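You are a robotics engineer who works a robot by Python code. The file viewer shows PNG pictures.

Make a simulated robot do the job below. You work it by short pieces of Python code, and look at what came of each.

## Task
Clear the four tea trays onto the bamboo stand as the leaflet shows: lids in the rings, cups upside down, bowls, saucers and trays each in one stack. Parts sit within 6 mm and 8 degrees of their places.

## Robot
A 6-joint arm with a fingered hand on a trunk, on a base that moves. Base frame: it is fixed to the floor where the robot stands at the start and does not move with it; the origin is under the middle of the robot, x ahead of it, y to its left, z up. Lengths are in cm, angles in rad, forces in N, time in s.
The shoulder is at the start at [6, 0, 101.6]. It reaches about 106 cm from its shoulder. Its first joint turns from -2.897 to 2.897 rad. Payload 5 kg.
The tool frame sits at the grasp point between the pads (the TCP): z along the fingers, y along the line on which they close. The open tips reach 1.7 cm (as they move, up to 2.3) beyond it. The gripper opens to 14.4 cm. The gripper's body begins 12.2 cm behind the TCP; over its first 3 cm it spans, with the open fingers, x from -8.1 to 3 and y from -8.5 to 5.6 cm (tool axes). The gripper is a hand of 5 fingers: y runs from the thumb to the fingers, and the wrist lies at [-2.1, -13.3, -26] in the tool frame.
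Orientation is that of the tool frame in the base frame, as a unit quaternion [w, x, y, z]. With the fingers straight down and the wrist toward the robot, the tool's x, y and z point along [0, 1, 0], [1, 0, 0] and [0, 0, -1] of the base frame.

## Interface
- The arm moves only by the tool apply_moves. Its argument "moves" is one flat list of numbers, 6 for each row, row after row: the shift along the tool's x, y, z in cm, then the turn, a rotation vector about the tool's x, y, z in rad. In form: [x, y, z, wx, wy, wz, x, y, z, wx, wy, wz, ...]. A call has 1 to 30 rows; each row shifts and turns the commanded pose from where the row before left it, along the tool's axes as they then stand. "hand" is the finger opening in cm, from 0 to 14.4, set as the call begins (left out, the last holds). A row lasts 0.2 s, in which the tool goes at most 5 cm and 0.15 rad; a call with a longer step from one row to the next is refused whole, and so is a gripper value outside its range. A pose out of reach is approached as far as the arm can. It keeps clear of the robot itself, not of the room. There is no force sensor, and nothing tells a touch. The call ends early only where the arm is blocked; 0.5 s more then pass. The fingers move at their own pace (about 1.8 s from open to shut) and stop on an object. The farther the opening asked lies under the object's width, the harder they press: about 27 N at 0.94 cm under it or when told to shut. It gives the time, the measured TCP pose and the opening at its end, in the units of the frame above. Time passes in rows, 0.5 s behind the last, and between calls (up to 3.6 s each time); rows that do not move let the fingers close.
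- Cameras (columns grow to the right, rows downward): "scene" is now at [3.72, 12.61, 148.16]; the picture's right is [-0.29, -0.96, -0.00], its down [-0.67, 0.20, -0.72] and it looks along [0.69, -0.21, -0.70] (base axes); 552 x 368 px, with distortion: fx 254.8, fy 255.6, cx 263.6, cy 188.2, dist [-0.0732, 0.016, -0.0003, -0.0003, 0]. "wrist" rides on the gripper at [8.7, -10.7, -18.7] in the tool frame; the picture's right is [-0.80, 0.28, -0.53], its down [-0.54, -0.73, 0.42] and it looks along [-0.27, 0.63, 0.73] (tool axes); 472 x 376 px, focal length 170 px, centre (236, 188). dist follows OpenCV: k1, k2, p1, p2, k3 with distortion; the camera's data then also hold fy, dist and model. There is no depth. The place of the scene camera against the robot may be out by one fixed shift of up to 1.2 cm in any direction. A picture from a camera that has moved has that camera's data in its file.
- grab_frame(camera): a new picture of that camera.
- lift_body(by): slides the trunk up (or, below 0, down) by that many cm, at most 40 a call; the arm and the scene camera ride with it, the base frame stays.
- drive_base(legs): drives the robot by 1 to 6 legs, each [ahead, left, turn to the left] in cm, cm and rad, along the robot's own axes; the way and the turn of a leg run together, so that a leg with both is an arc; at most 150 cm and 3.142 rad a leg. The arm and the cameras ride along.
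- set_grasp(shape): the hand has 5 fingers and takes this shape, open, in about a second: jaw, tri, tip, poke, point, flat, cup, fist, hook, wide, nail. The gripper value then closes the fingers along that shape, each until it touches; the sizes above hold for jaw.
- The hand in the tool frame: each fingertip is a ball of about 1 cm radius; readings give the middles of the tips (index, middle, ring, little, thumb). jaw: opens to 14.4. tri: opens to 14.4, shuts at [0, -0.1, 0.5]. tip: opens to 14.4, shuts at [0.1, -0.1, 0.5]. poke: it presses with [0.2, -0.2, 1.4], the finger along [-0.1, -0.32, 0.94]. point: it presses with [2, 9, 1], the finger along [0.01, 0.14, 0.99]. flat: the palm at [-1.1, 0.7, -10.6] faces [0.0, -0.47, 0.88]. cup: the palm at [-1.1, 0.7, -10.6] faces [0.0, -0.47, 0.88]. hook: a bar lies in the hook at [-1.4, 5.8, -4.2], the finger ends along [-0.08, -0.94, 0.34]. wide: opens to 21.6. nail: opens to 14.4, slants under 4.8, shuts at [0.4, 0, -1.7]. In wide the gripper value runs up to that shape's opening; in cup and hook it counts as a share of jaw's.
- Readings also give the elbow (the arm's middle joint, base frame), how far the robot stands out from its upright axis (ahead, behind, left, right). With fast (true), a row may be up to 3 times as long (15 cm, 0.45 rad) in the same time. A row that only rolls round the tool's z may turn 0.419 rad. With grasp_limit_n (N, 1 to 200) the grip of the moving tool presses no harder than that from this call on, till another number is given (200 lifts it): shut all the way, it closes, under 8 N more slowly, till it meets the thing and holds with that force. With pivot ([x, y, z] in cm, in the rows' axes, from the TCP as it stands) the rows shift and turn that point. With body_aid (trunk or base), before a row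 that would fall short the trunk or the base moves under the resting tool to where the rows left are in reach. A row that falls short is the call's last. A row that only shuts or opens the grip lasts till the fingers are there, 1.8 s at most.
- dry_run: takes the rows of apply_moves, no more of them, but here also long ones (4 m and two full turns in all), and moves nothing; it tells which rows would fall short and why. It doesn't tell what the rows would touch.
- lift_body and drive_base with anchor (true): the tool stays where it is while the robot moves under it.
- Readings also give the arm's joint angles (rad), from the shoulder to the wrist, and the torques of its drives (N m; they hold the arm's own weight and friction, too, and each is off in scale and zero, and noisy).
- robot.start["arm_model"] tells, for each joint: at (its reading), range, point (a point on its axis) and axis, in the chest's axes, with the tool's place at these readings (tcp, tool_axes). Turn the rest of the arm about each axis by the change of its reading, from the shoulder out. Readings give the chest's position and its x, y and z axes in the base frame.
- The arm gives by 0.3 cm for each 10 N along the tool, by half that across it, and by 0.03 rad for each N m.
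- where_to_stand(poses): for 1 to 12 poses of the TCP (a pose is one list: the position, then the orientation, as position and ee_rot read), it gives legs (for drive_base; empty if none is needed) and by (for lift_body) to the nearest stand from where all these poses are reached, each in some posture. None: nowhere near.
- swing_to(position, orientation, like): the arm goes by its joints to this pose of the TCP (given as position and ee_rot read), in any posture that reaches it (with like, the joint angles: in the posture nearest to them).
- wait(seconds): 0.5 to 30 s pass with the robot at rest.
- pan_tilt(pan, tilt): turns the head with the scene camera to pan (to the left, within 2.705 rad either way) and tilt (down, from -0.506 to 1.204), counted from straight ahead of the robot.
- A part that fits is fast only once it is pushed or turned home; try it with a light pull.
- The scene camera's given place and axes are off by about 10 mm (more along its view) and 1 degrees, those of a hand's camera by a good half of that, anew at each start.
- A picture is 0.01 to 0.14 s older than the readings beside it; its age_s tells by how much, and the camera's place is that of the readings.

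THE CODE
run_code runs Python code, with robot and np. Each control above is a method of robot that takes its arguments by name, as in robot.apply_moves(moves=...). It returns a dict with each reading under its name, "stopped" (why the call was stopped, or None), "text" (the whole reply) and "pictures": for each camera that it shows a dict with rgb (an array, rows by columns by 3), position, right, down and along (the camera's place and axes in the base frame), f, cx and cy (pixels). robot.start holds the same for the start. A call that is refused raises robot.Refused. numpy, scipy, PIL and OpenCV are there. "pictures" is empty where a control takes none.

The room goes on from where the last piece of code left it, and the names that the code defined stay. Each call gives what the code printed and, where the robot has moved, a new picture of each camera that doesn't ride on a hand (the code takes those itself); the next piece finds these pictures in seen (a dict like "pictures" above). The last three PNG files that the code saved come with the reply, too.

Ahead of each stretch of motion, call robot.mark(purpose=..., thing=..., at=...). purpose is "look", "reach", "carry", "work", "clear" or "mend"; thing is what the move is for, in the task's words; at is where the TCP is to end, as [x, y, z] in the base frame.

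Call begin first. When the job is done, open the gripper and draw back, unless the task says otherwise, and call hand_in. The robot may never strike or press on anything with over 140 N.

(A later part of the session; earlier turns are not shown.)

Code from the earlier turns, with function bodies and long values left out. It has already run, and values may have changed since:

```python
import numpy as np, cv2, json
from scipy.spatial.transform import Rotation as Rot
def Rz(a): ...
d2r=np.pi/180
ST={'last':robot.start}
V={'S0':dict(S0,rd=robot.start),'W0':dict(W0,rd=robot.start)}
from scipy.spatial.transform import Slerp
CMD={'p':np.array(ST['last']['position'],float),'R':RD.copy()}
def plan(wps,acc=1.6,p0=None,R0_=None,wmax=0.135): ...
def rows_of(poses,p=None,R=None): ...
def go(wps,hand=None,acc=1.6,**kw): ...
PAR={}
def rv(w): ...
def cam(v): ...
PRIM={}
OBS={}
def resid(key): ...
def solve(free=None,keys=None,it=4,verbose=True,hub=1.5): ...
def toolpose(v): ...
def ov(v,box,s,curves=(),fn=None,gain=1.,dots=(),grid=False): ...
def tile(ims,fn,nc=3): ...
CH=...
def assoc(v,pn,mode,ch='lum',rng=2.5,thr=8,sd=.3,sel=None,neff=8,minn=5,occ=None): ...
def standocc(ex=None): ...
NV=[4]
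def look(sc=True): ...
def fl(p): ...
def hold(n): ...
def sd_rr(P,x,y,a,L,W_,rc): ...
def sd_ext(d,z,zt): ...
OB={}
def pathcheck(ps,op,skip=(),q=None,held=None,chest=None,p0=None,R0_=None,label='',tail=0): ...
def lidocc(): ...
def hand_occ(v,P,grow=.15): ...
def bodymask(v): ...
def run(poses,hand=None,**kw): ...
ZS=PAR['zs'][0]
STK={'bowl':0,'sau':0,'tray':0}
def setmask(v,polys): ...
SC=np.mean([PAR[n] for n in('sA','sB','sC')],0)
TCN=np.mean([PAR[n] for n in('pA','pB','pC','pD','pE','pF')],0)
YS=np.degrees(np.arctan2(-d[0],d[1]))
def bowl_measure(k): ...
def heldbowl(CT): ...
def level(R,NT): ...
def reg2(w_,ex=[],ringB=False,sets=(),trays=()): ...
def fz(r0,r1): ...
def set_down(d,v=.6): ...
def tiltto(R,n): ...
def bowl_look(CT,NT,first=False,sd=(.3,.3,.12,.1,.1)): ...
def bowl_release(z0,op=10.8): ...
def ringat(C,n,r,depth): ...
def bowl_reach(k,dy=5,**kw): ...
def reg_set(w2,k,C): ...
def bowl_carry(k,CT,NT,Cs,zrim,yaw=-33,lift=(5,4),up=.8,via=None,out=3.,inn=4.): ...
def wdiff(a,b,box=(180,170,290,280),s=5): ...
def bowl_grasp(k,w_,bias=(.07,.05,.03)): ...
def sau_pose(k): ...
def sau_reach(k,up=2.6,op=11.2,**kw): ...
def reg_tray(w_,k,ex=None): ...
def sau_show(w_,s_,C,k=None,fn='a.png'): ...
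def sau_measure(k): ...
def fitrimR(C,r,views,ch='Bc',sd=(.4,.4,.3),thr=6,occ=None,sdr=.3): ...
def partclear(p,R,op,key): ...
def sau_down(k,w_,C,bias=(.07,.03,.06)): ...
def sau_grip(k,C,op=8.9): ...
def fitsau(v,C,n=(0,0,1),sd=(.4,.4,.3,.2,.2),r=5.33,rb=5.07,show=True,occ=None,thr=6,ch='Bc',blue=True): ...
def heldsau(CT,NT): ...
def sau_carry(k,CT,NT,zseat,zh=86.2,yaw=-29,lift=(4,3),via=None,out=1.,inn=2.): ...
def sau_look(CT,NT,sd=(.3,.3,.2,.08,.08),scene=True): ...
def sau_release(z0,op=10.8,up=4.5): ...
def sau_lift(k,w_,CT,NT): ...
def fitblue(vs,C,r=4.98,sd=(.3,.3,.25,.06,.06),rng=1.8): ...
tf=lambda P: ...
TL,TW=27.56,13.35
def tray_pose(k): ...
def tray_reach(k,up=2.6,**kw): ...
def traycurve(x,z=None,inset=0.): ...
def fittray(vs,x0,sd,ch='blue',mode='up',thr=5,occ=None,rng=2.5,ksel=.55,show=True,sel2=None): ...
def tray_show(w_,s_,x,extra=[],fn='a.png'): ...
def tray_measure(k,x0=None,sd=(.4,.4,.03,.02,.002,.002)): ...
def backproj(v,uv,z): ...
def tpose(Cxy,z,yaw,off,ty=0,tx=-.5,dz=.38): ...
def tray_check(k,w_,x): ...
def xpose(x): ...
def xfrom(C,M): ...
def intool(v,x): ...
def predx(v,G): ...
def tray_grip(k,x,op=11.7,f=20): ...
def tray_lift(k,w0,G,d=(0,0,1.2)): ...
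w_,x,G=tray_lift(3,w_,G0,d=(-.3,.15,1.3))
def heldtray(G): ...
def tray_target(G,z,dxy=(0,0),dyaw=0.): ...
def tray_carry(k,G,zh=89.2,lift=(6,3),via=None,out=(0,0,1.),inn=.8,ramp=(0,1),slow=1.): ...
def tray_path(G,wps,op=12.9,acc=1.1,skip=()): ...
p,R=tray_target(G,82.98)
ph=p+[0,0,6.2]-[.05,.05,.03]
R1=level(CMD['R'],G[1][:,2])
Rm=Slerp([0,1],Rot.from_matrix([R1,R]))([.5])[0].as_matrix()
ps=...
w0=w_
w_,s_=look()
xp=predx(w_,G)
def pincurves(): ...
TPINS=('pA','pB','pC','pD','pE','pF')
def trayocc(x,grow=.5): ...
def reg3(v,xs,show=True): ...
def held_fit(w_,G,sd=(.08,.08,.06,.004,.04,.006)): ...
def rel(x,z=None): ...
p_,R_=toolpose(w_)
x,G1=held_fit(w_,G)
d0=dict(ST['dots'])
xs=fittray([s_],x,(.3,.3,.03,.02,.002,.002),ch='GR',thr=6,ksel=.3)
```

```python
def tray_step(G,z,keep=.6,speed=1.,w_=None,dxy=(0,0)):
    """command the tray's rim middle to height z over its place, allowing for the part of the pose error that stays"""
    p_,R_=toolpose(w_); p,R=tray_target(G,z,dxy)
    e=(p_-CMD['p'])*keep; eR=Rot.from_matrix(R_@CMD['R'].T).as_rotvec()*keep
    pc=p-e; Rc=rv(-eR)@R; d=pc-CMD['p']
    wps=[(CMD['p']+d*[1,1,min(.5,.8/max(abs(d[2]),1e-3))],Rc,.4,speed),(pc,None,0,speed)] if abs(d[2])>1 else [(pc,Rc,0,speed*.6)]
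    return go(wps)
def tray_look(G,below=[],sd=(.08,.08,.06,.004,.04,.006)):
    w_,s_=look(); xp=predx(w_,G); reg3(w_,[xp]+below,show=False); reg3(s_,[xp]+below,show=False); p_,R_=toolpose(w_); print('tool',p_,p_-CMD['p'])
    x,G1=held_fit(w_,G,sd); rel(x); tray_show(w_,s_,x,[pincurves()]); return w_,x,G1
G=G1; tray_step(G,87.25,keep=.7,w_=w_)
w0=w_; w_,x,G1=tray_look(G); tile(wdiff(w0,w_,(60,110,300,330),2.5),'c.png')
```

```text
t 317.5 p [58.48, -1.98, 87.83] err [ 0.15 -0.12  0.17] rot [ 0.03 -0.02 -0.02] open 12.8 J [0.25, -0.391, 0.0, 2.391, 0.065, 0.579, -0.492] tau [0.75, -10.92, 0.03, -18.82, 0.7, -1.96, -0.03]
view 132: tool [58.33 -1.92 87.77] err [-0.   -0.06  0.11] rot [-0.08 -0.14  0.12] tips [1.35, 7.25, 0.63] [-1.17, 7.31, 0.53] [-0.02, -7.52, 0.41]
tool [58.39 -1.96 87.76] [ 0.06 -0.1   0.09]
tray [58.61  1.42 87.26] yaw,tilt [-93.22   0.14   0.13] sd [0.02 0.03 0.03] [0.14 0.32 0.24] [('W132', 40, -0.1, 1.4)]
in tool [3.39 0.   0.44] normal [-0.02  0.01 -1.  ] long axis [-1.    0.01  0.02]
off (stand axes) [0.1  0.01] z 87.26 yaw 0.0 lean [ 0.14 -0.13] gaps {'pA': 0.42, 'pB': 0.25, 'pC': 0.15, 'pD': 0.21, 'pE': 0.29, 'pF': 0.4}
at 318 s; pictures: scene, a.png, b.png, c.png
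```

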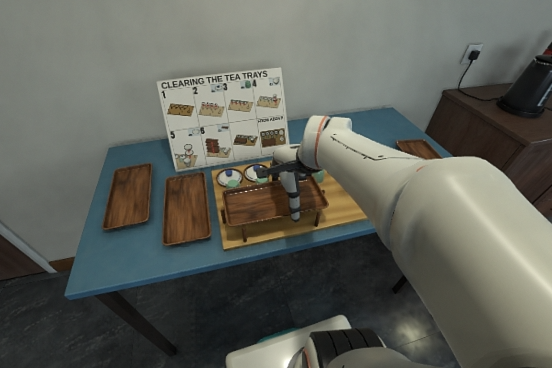

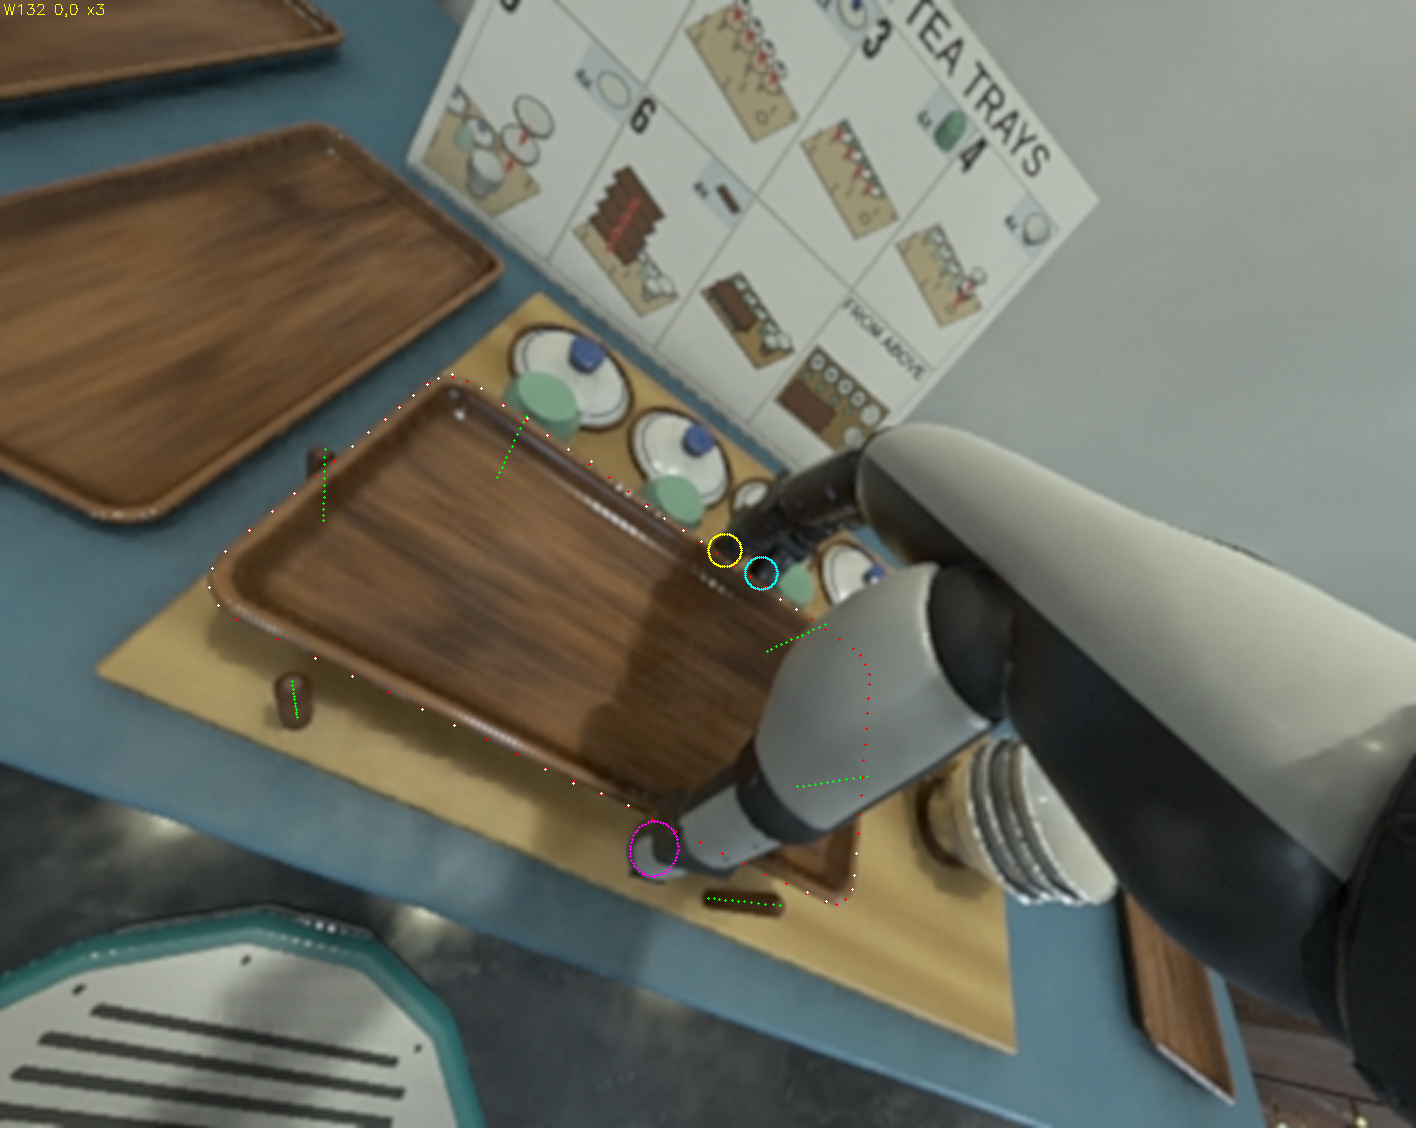

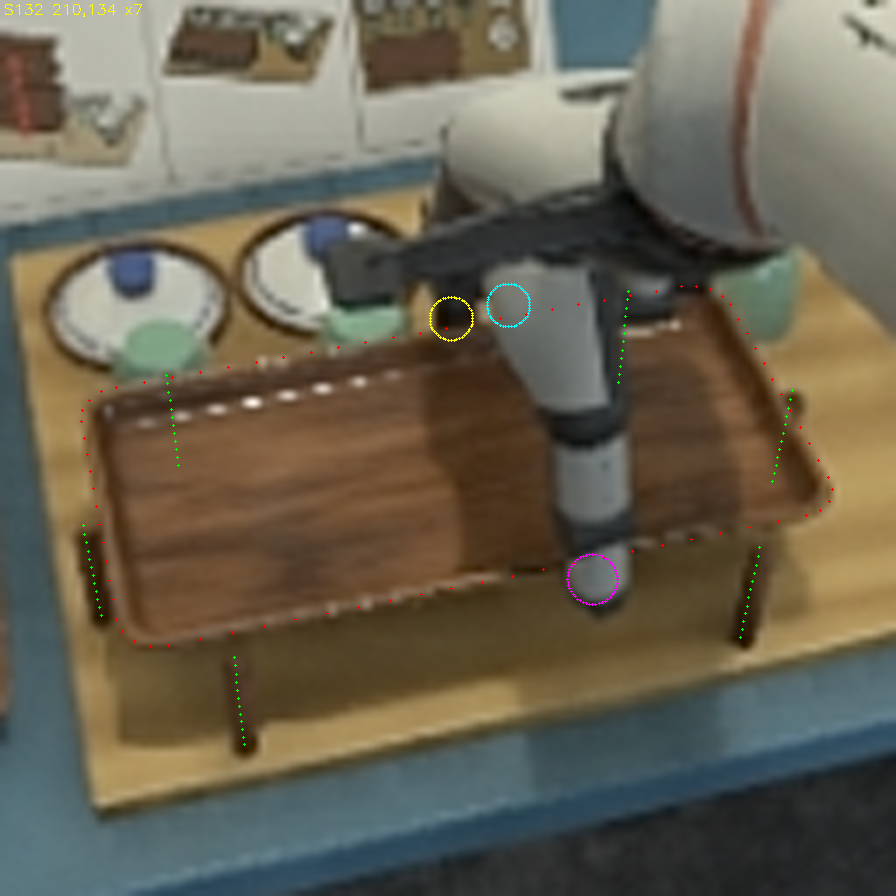

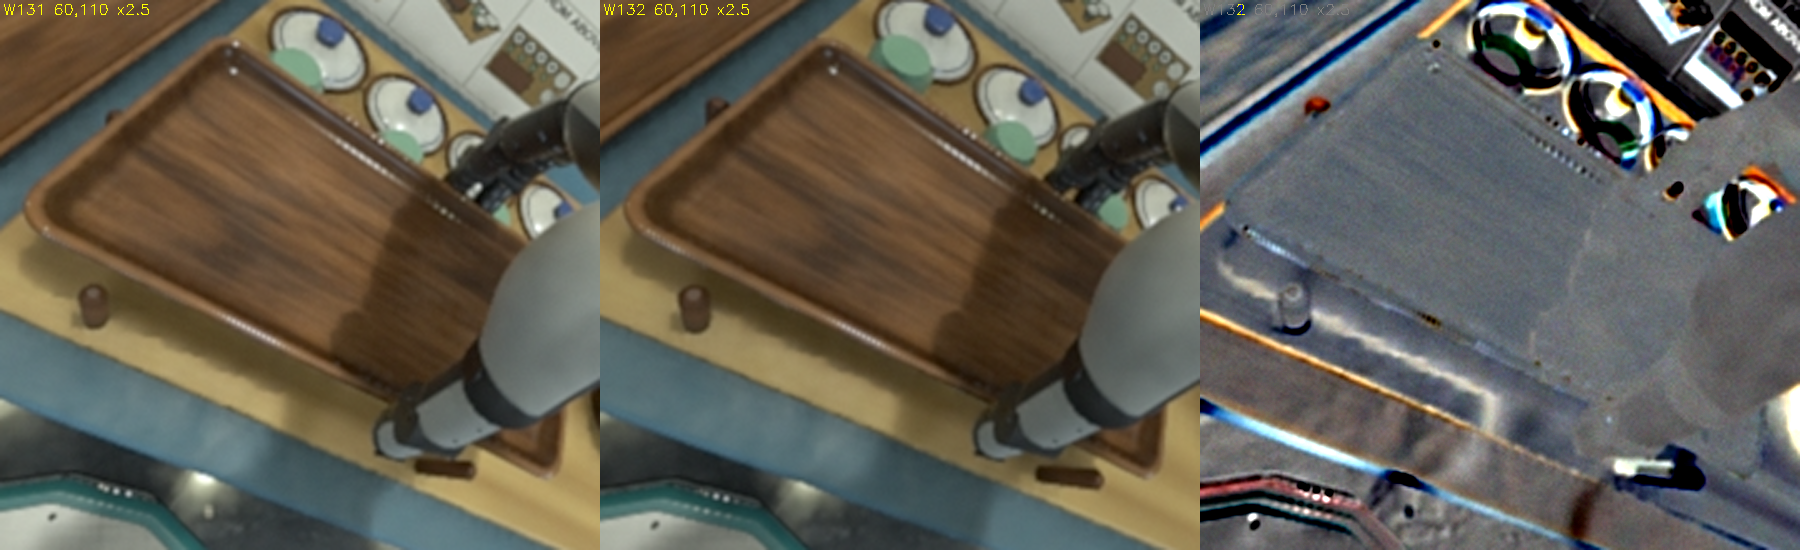

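```python
go([(CMD['p']+[-.1,0,-.3],None,.2,.7),(CMD['p']+[-.1,0,-2.1],None,0,.8)])
w0=w_; w_,x,G1=tray_look(G); tile(wdiff(w0,w_,(60,110,300,330),2.5),'c.png')
```

```text
t 318.5 p [58.44, -1.85, 85.55] err [ 0.21  0.01 -0.01] rot [ 0.03 -0.02 -0.02] open 12.8 J [0.248, -0.368, 0.0, 2.429, 0.108, 0.508, -0.501] tau [0.14, -10.53, 0.08, -18.71, 0.62, -1.91, -0.02]
view 133: tool [58.35 -1.88 85.7 ] err [ 0.12 -0.02  0.14] rot [ 0.03 -0.13  0.  ] tips [1.35, 7.25, 0.63] [-1.17, 7.31, 0.53] [-0.02, -7.52, 0.41]
tool [58.31 -1.88 85.63] [ 0.09 -0.03  0.06]
tray [58.56  1.53 85.16] yaw,tilt [-93.34   0.13  -0.03] sd [0.03 0.03 0.03] [0.15 0.31 0.25] [('W133', 36, -0.0, 1.3)]
in tool [3.43 0.02 0.42] normal [-0.02  0.01 -1.  ] long axis [-1.    0.01  0.02]
off (stand axes) [0.05 0.12] z 85.16 yaw -0.12 lean [-0.02 -0.13] gaps {'pA': 0.39, 'pB': 0.14, 'pC': 0.18, 'pD': 0.29, 'pE': 0.4, 'pF': 0.32}
at 318 s; pictures: scene, a.png, b.png, c.png
```

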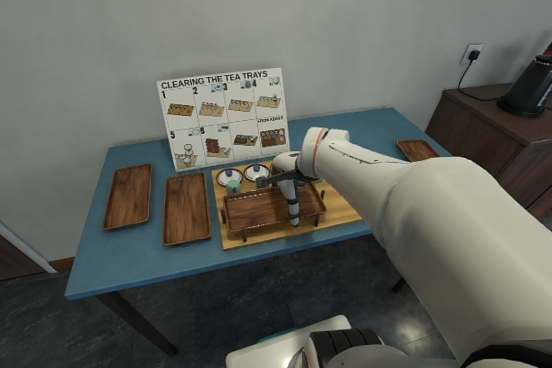

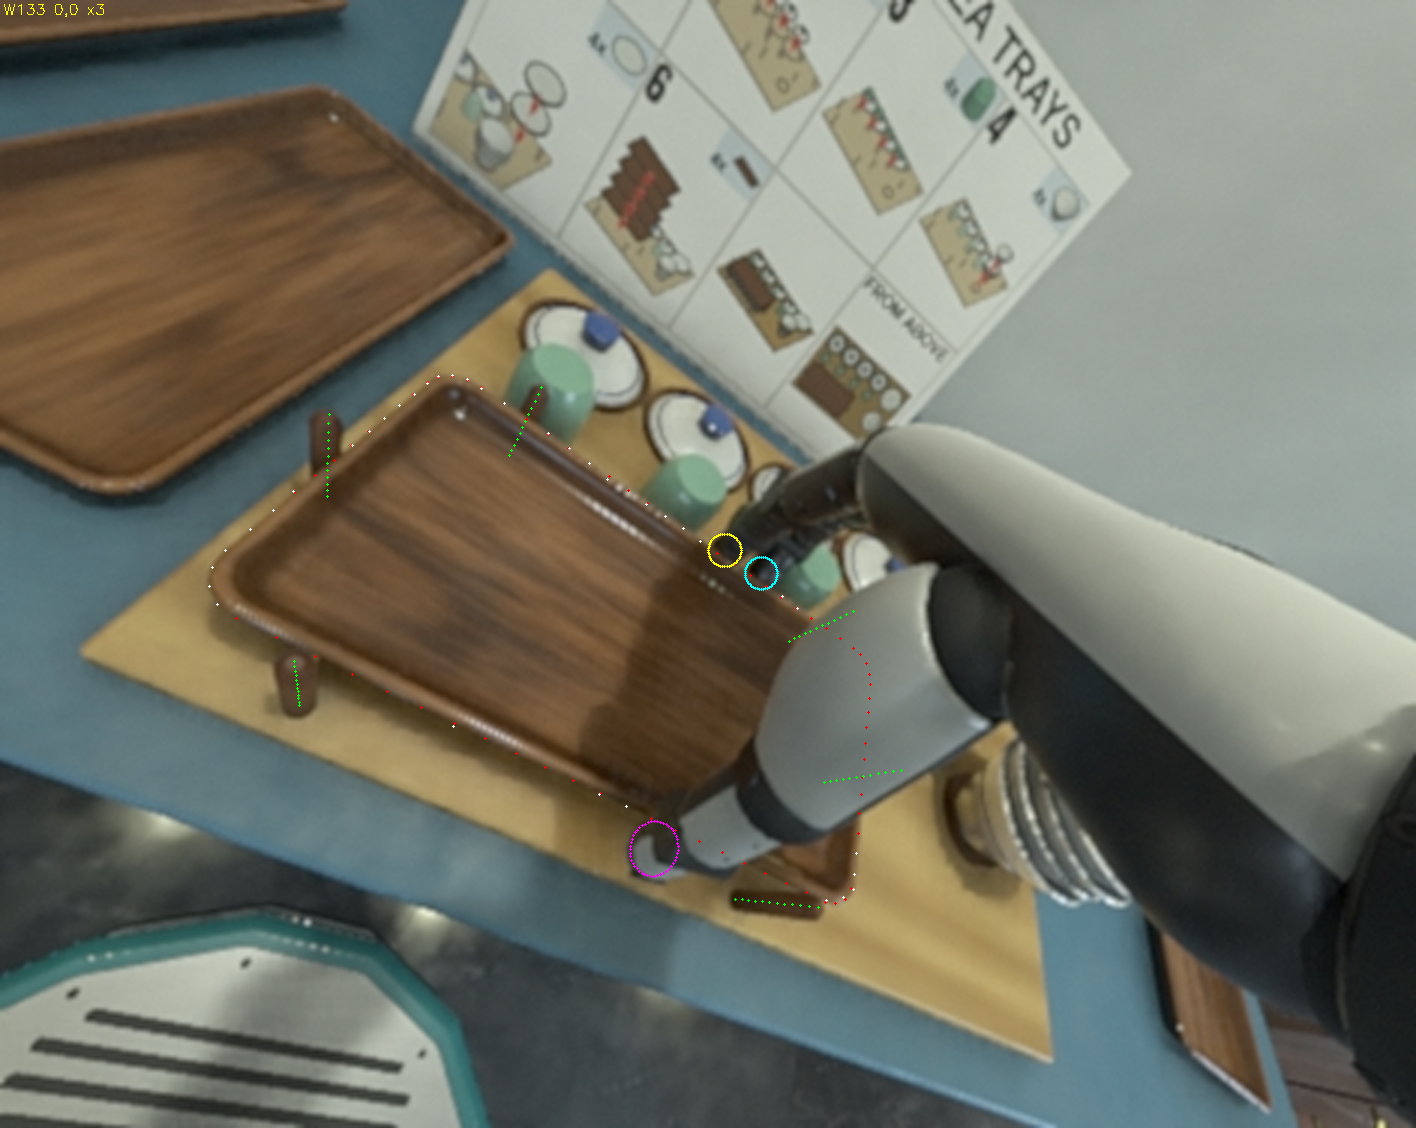

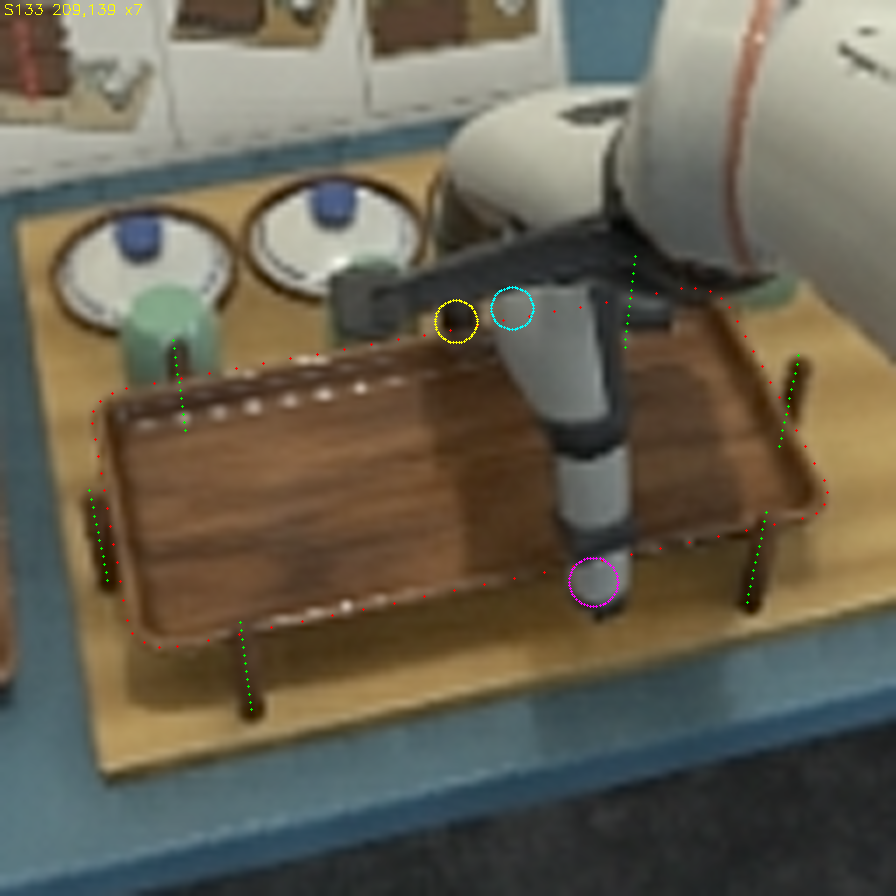

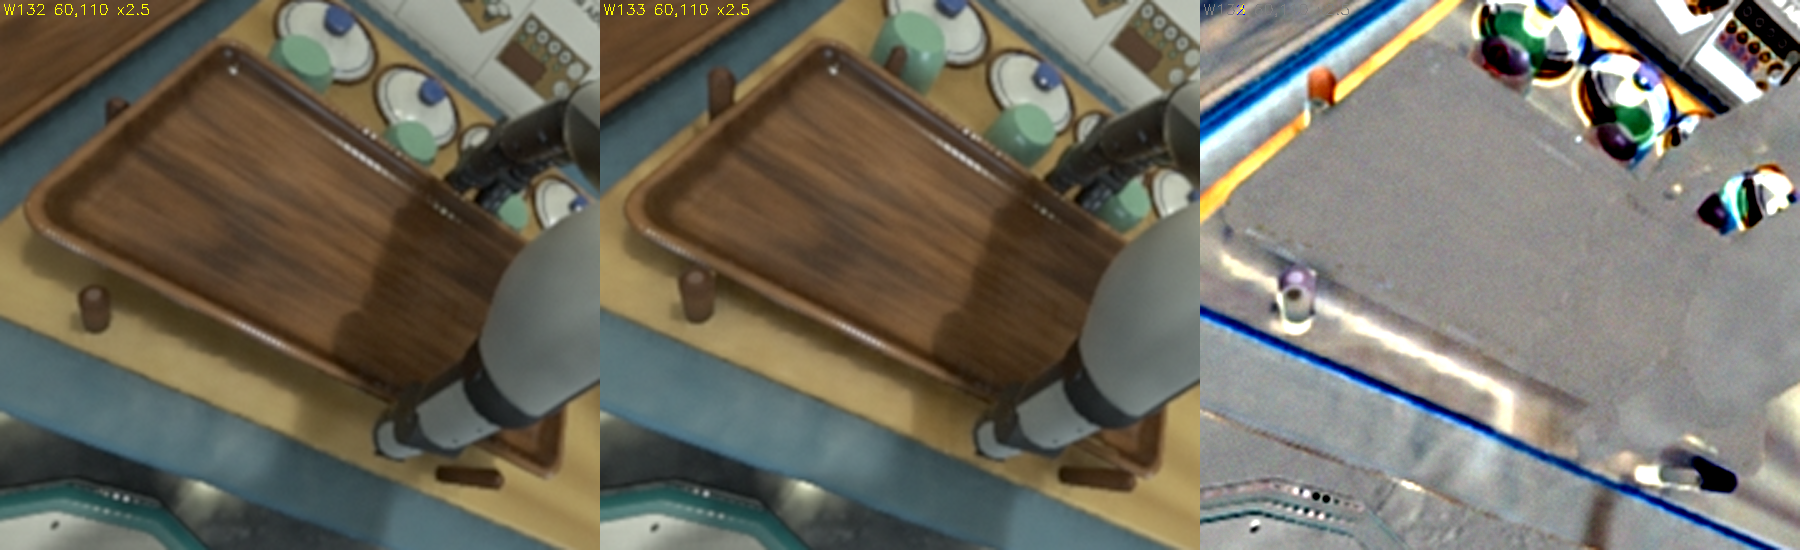

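```python
go([(CMD['p']+[-.04,-.08,-.5],None,.2,.9),(CMD['p']+[-.06,-.08,-2.2],None,0,.8)])
w0=w_; w_,x,G1=tray_look(G); tile(wdiff(w0,w_,(60,110,300,330),2.5),'c.png')
```

```text
t 319.4 p [58.45, -2.0, 83.57] err [ 0.28 -0.06  0.21] rot [ 0.03 -0.02 -0.02] open 12.81 J [0.25, -0.335, 0.0, 2.461, 0.168, 0.436, -0.525] tau [0.67, -11.16, -0.15, -18.07, 0.65, -1.76, -0.06]
view 134: tool [58.32 -1.97 83.4 ] err [ 0.15 -0.03  0.04] rot [-0.02 -0.13  0.01] tips [1.35, 7.25, 0.63] [-1.17, 7.31, 0.53] [-0.02, -7.52, 0.41]
tool [58.36 -1.91 83.46] [0.19 0.03 0.1 ]
tray [58.54  1.53 82.99] yaw,tilt [-93.45   0.2   -0.17] sd [0.02 0.04 0.03] [0.16 0.36 0.26] [('W134', 38, -0.1, 1.8)]
in tool [ 3.45 -0.04  0.41] normal [-0.02  0.01 -1.  ] long axis [-1.    0.    0.02]
off (stand axes) [0.03 0.12] z 82.99 yaw -0.23 lean [-0.16 -0.21] gaps {'pA': 0.39, 'pB': 0.14, 'pC': 0.18, 'pD': 0.33, 'pE': 0.4, 'pF': 0.28}
at 319 s; pictures: scene, a.png, b.png, c.png
```

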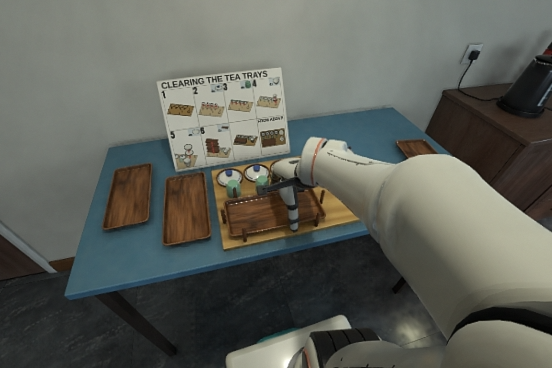

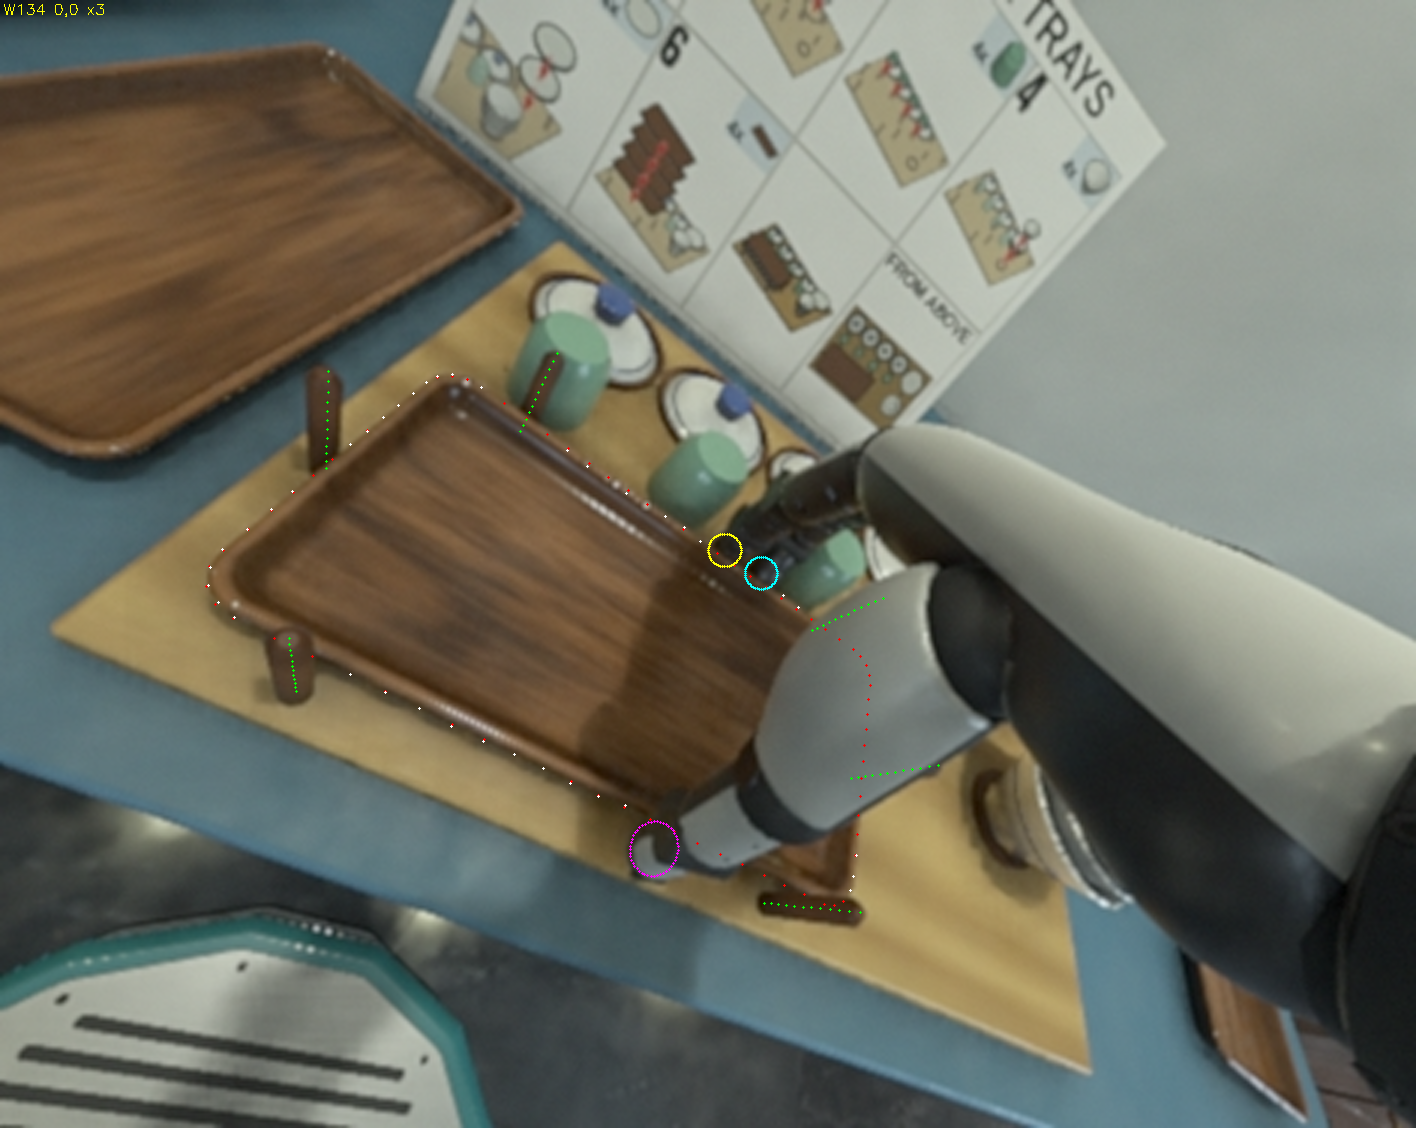

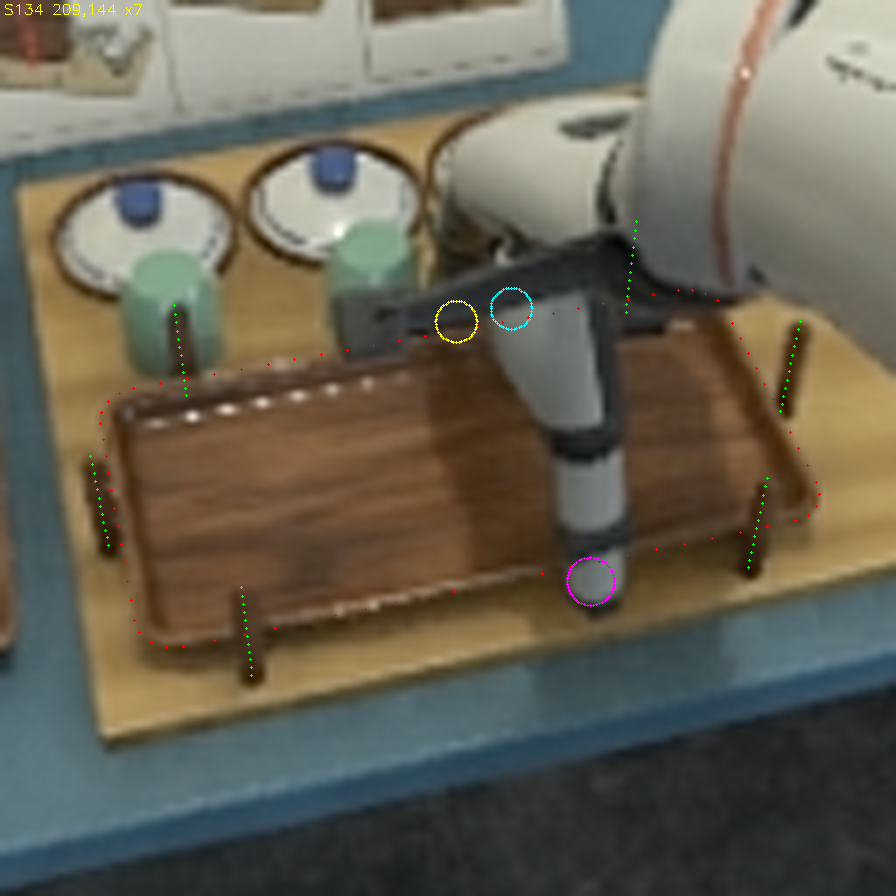

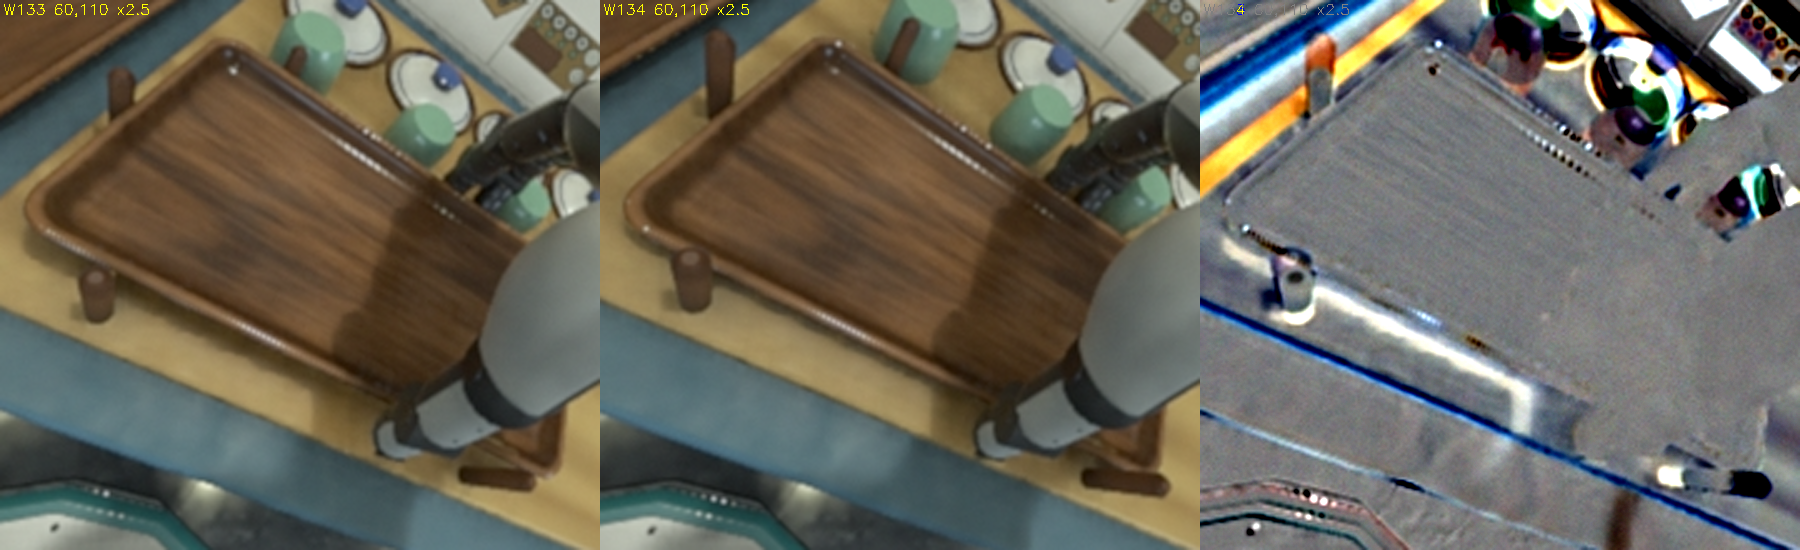

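```python
TSTACK=[]
def tray_release(x0,op=14.0,zup=89.2):
    STK['tray']+=1; d=np.array([0,0,zup-CMD['p'][2]])
    ps=plan([(CMD['p']+d,None,0,2.2)]); robot.mark(purpose='clear',thing='tray on the stack',at=fl(ps[-1][0]))
    run(hold(3)+ps,hand=op)
    w_,s_=look(); reg3(w_,[x0],show=False); reg3(s_,[x0],show=False)
    occ=[(*PAR[m],.6,ZS,ZS+5.6) for m in TPINS]
    x=fittray([w_],x0,(.3,.3,.25,.02,.02,.02),ch='GR',thr=6,ksel=.45,occ=occ); rel(x); TSTACK.append((w_,x))
    OB['stackT']=lambda P,z=x[2]:sd_ext(sd_rr(P,*TCN,(YS+90)*d2r,TL+.1,TW+.1,1.6),P[:,2],z+.05)
    tray_show(w_,s_,x,[pincurves()]); return w_,x
w_,x1=tray_release(x)
```

```text
t 322.3 p [58.13, -2.04, 89.39] err [-0.04 -0.1   0.19] rot [ 0.11 -0.26 -0.1 ] open 13.78 J [0.255, -0.419, 0.0, 2.368, 0.04, 0.635, -0.497] tau [0.7, -8.54, -0.04, -18.16, 0.55, -1.69, -0.07]
view 135: tool [58.19 -2.05 89.38] err [ 0.02 -0.11  0.18] rot [ 0.07 -0.22  0.02] tips [1.15, 7.68, 0.64] [-1.18, 8.03, 0.47] [-0.03, -8.03, 0.39]
tray [58.42  1.47 83.14] yaw,tilt [-93.65  -0.38  -0.71] sd [0.05 0.07 0.14] [0.26 0.59 0.73] [('W135', 36, -0.0, 1.0)]
off (stand axes) [-0.09  0.05] z 83.14 yaw -0.43 lean [-0.73  0.34] gaps {'pA': 0.31, 'pB': 0.21, 'pC': 0.26, 'pD': 0.48, 'pE': 0.33, 'pF': 0.13}
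at 322 s; pictures: scene, a.png, b.png
```

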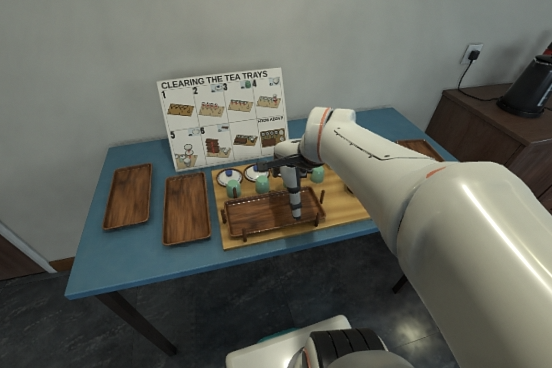

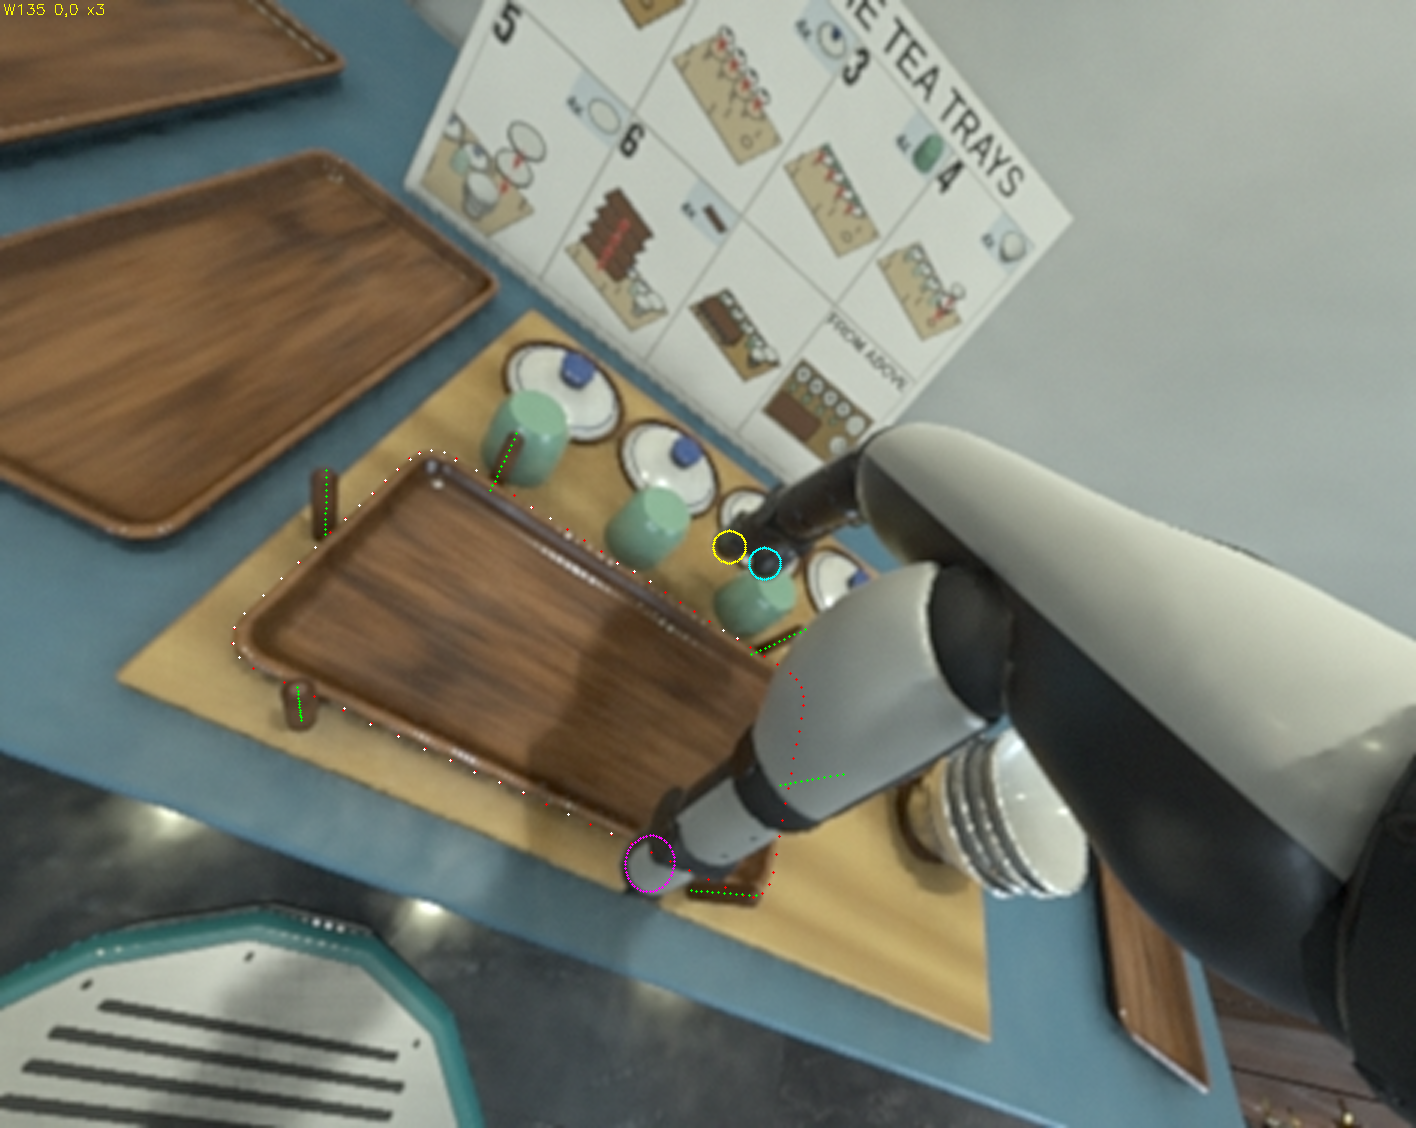

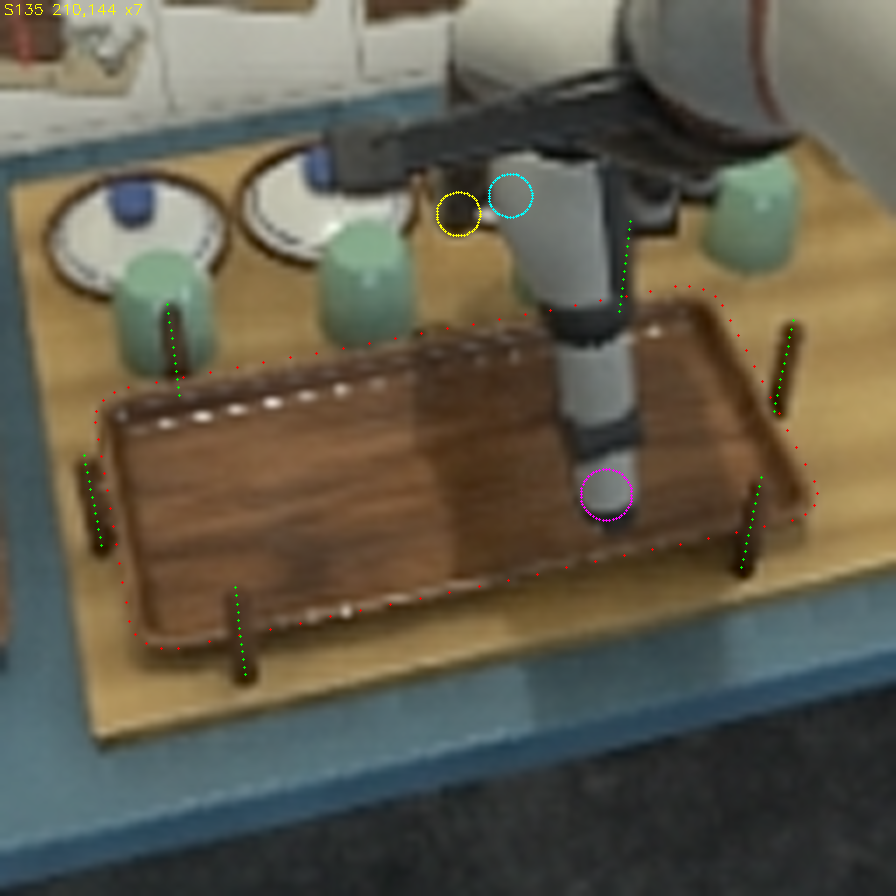

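```python
OB['stackT']=lambda P:sd_ext(sd_rr(P,*TCN,(YS+90)*d2r,TL+.1,TW+.1,1.6),P[:,2],83.05)
ps=tray_reach(4,out=(0,0,.5),inn=(0,0,1.),lift=(7,12),via=[(60,-32,98)])
print(np.array([p for p,R in ps]).round(1)); print(robot.dry_run(moves=rows_of(ps))['text'])
```

```text
rows 18 ik 0.0 dq [0.07 0.11 0.11 0.07 0.04 0.09] J4max 2.37 J6 0.64 1.23 J7 -0.5 0.84 
    clear [(1.77, 'tray4', 'thumbtip', 17), (3.12, 'pcup3', 'middletip', 0), (3.89, 'stackB', 'middletip', 5), (4.83, 'pD', 'middletip', 1)] held 
[[ 58.2  -2.   90.2]
 [ 58.3  -3.5  92.1]
 [ 58.4  -6.8  93.6]
 [ 58.6 -10.6  94.7]
 [ 58.8 -14.6  95.3]
 [ 59.  -18.8  95.8]
 [ 59.2 -23.   96.1]
 [ 59.4 -27.3  96.3]
 [ 59.5 -31.5  96.3]
 [ 59.7 -35.8  96.1]
 [ 59.8 -40.   95.8]
 [ 60.  -44.2  95.2]
 [ 60.1 -48.4  94.3]
 [ 60.2 -52.4  92.9]
 [ 60.3 -56.   90.7]
 [ 60.3 -58.1  87.7]
 [ 60.3 -58.4  85.4]
 [ 60.3 -58.4  84.6]]
every row is in reach
fingertips at the last pose, as now bent (base frame): [[60.0, -66.2, 84.0], [57.6, -66.1, 84.2], [57.5, -56.8, 92.6], [56.0, -56.3, 93.6], [61.9, -50.5, 84.1]]
at 322 s; pictures: scene
```

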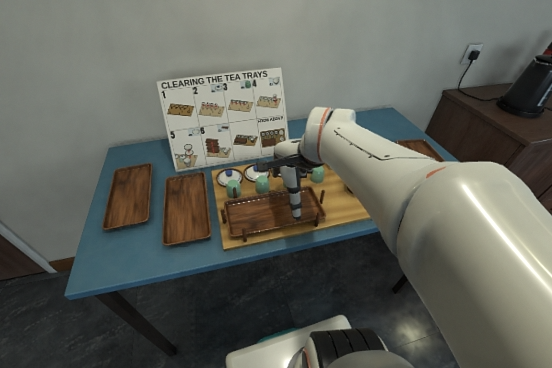

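```python
run(ps,hand=14.4)
try:
    w_,x=tray_measure(4,sd=(.4,.4,.15,.02,.003,.003)); tray_check(4,w_,x)
except KeyError:
    w_=f'W{NV[0]}'; print('no fit'); ov(w_,(0,0,472,376),3,[PRIM['tr4'][1](0)],'a.png')
```

```text
t 327.0 p [60.3, -58.37, 84.59] err [-0.    0.06  0.  ] rot [ 0.32 -0.09  0.09] open 13.53 J [0.824, 0.719, 0.0, 1.1, -0.976, 1.216, 0.841] tau [-0.05, -34.14, -0.08, -17.3, -2.01, -1.17, -0.09]
view 136: tool [ 60.29 -58.24  84.53] err [-0.01  0.18 -0.06] rot [ 0.23 -0.03  0.14] tips [1.16, 8.11, 0.54] [-1.23, 8.15, 0.48] [-0.05, -8.19, 0.3]
tray [ 63.48 -59.06  81.6 ] yaw,tilt [-11.25  -0.06  -0.07] sd [0.02 0.02 0.04] [0.13 0.15 0.15] [('W136', 54, 0.0, 0.6)]
vs model [-0.18  0.03] -0.10816257912304049
tips across [-7.92 -7.97  8.37] along [-2.11 -4.5  -3.39] over rim [2.37 2.56 2.6 ] yaw diff 0.27166346946809483
at 329 s; pictures: scene, a.png, b.png
```

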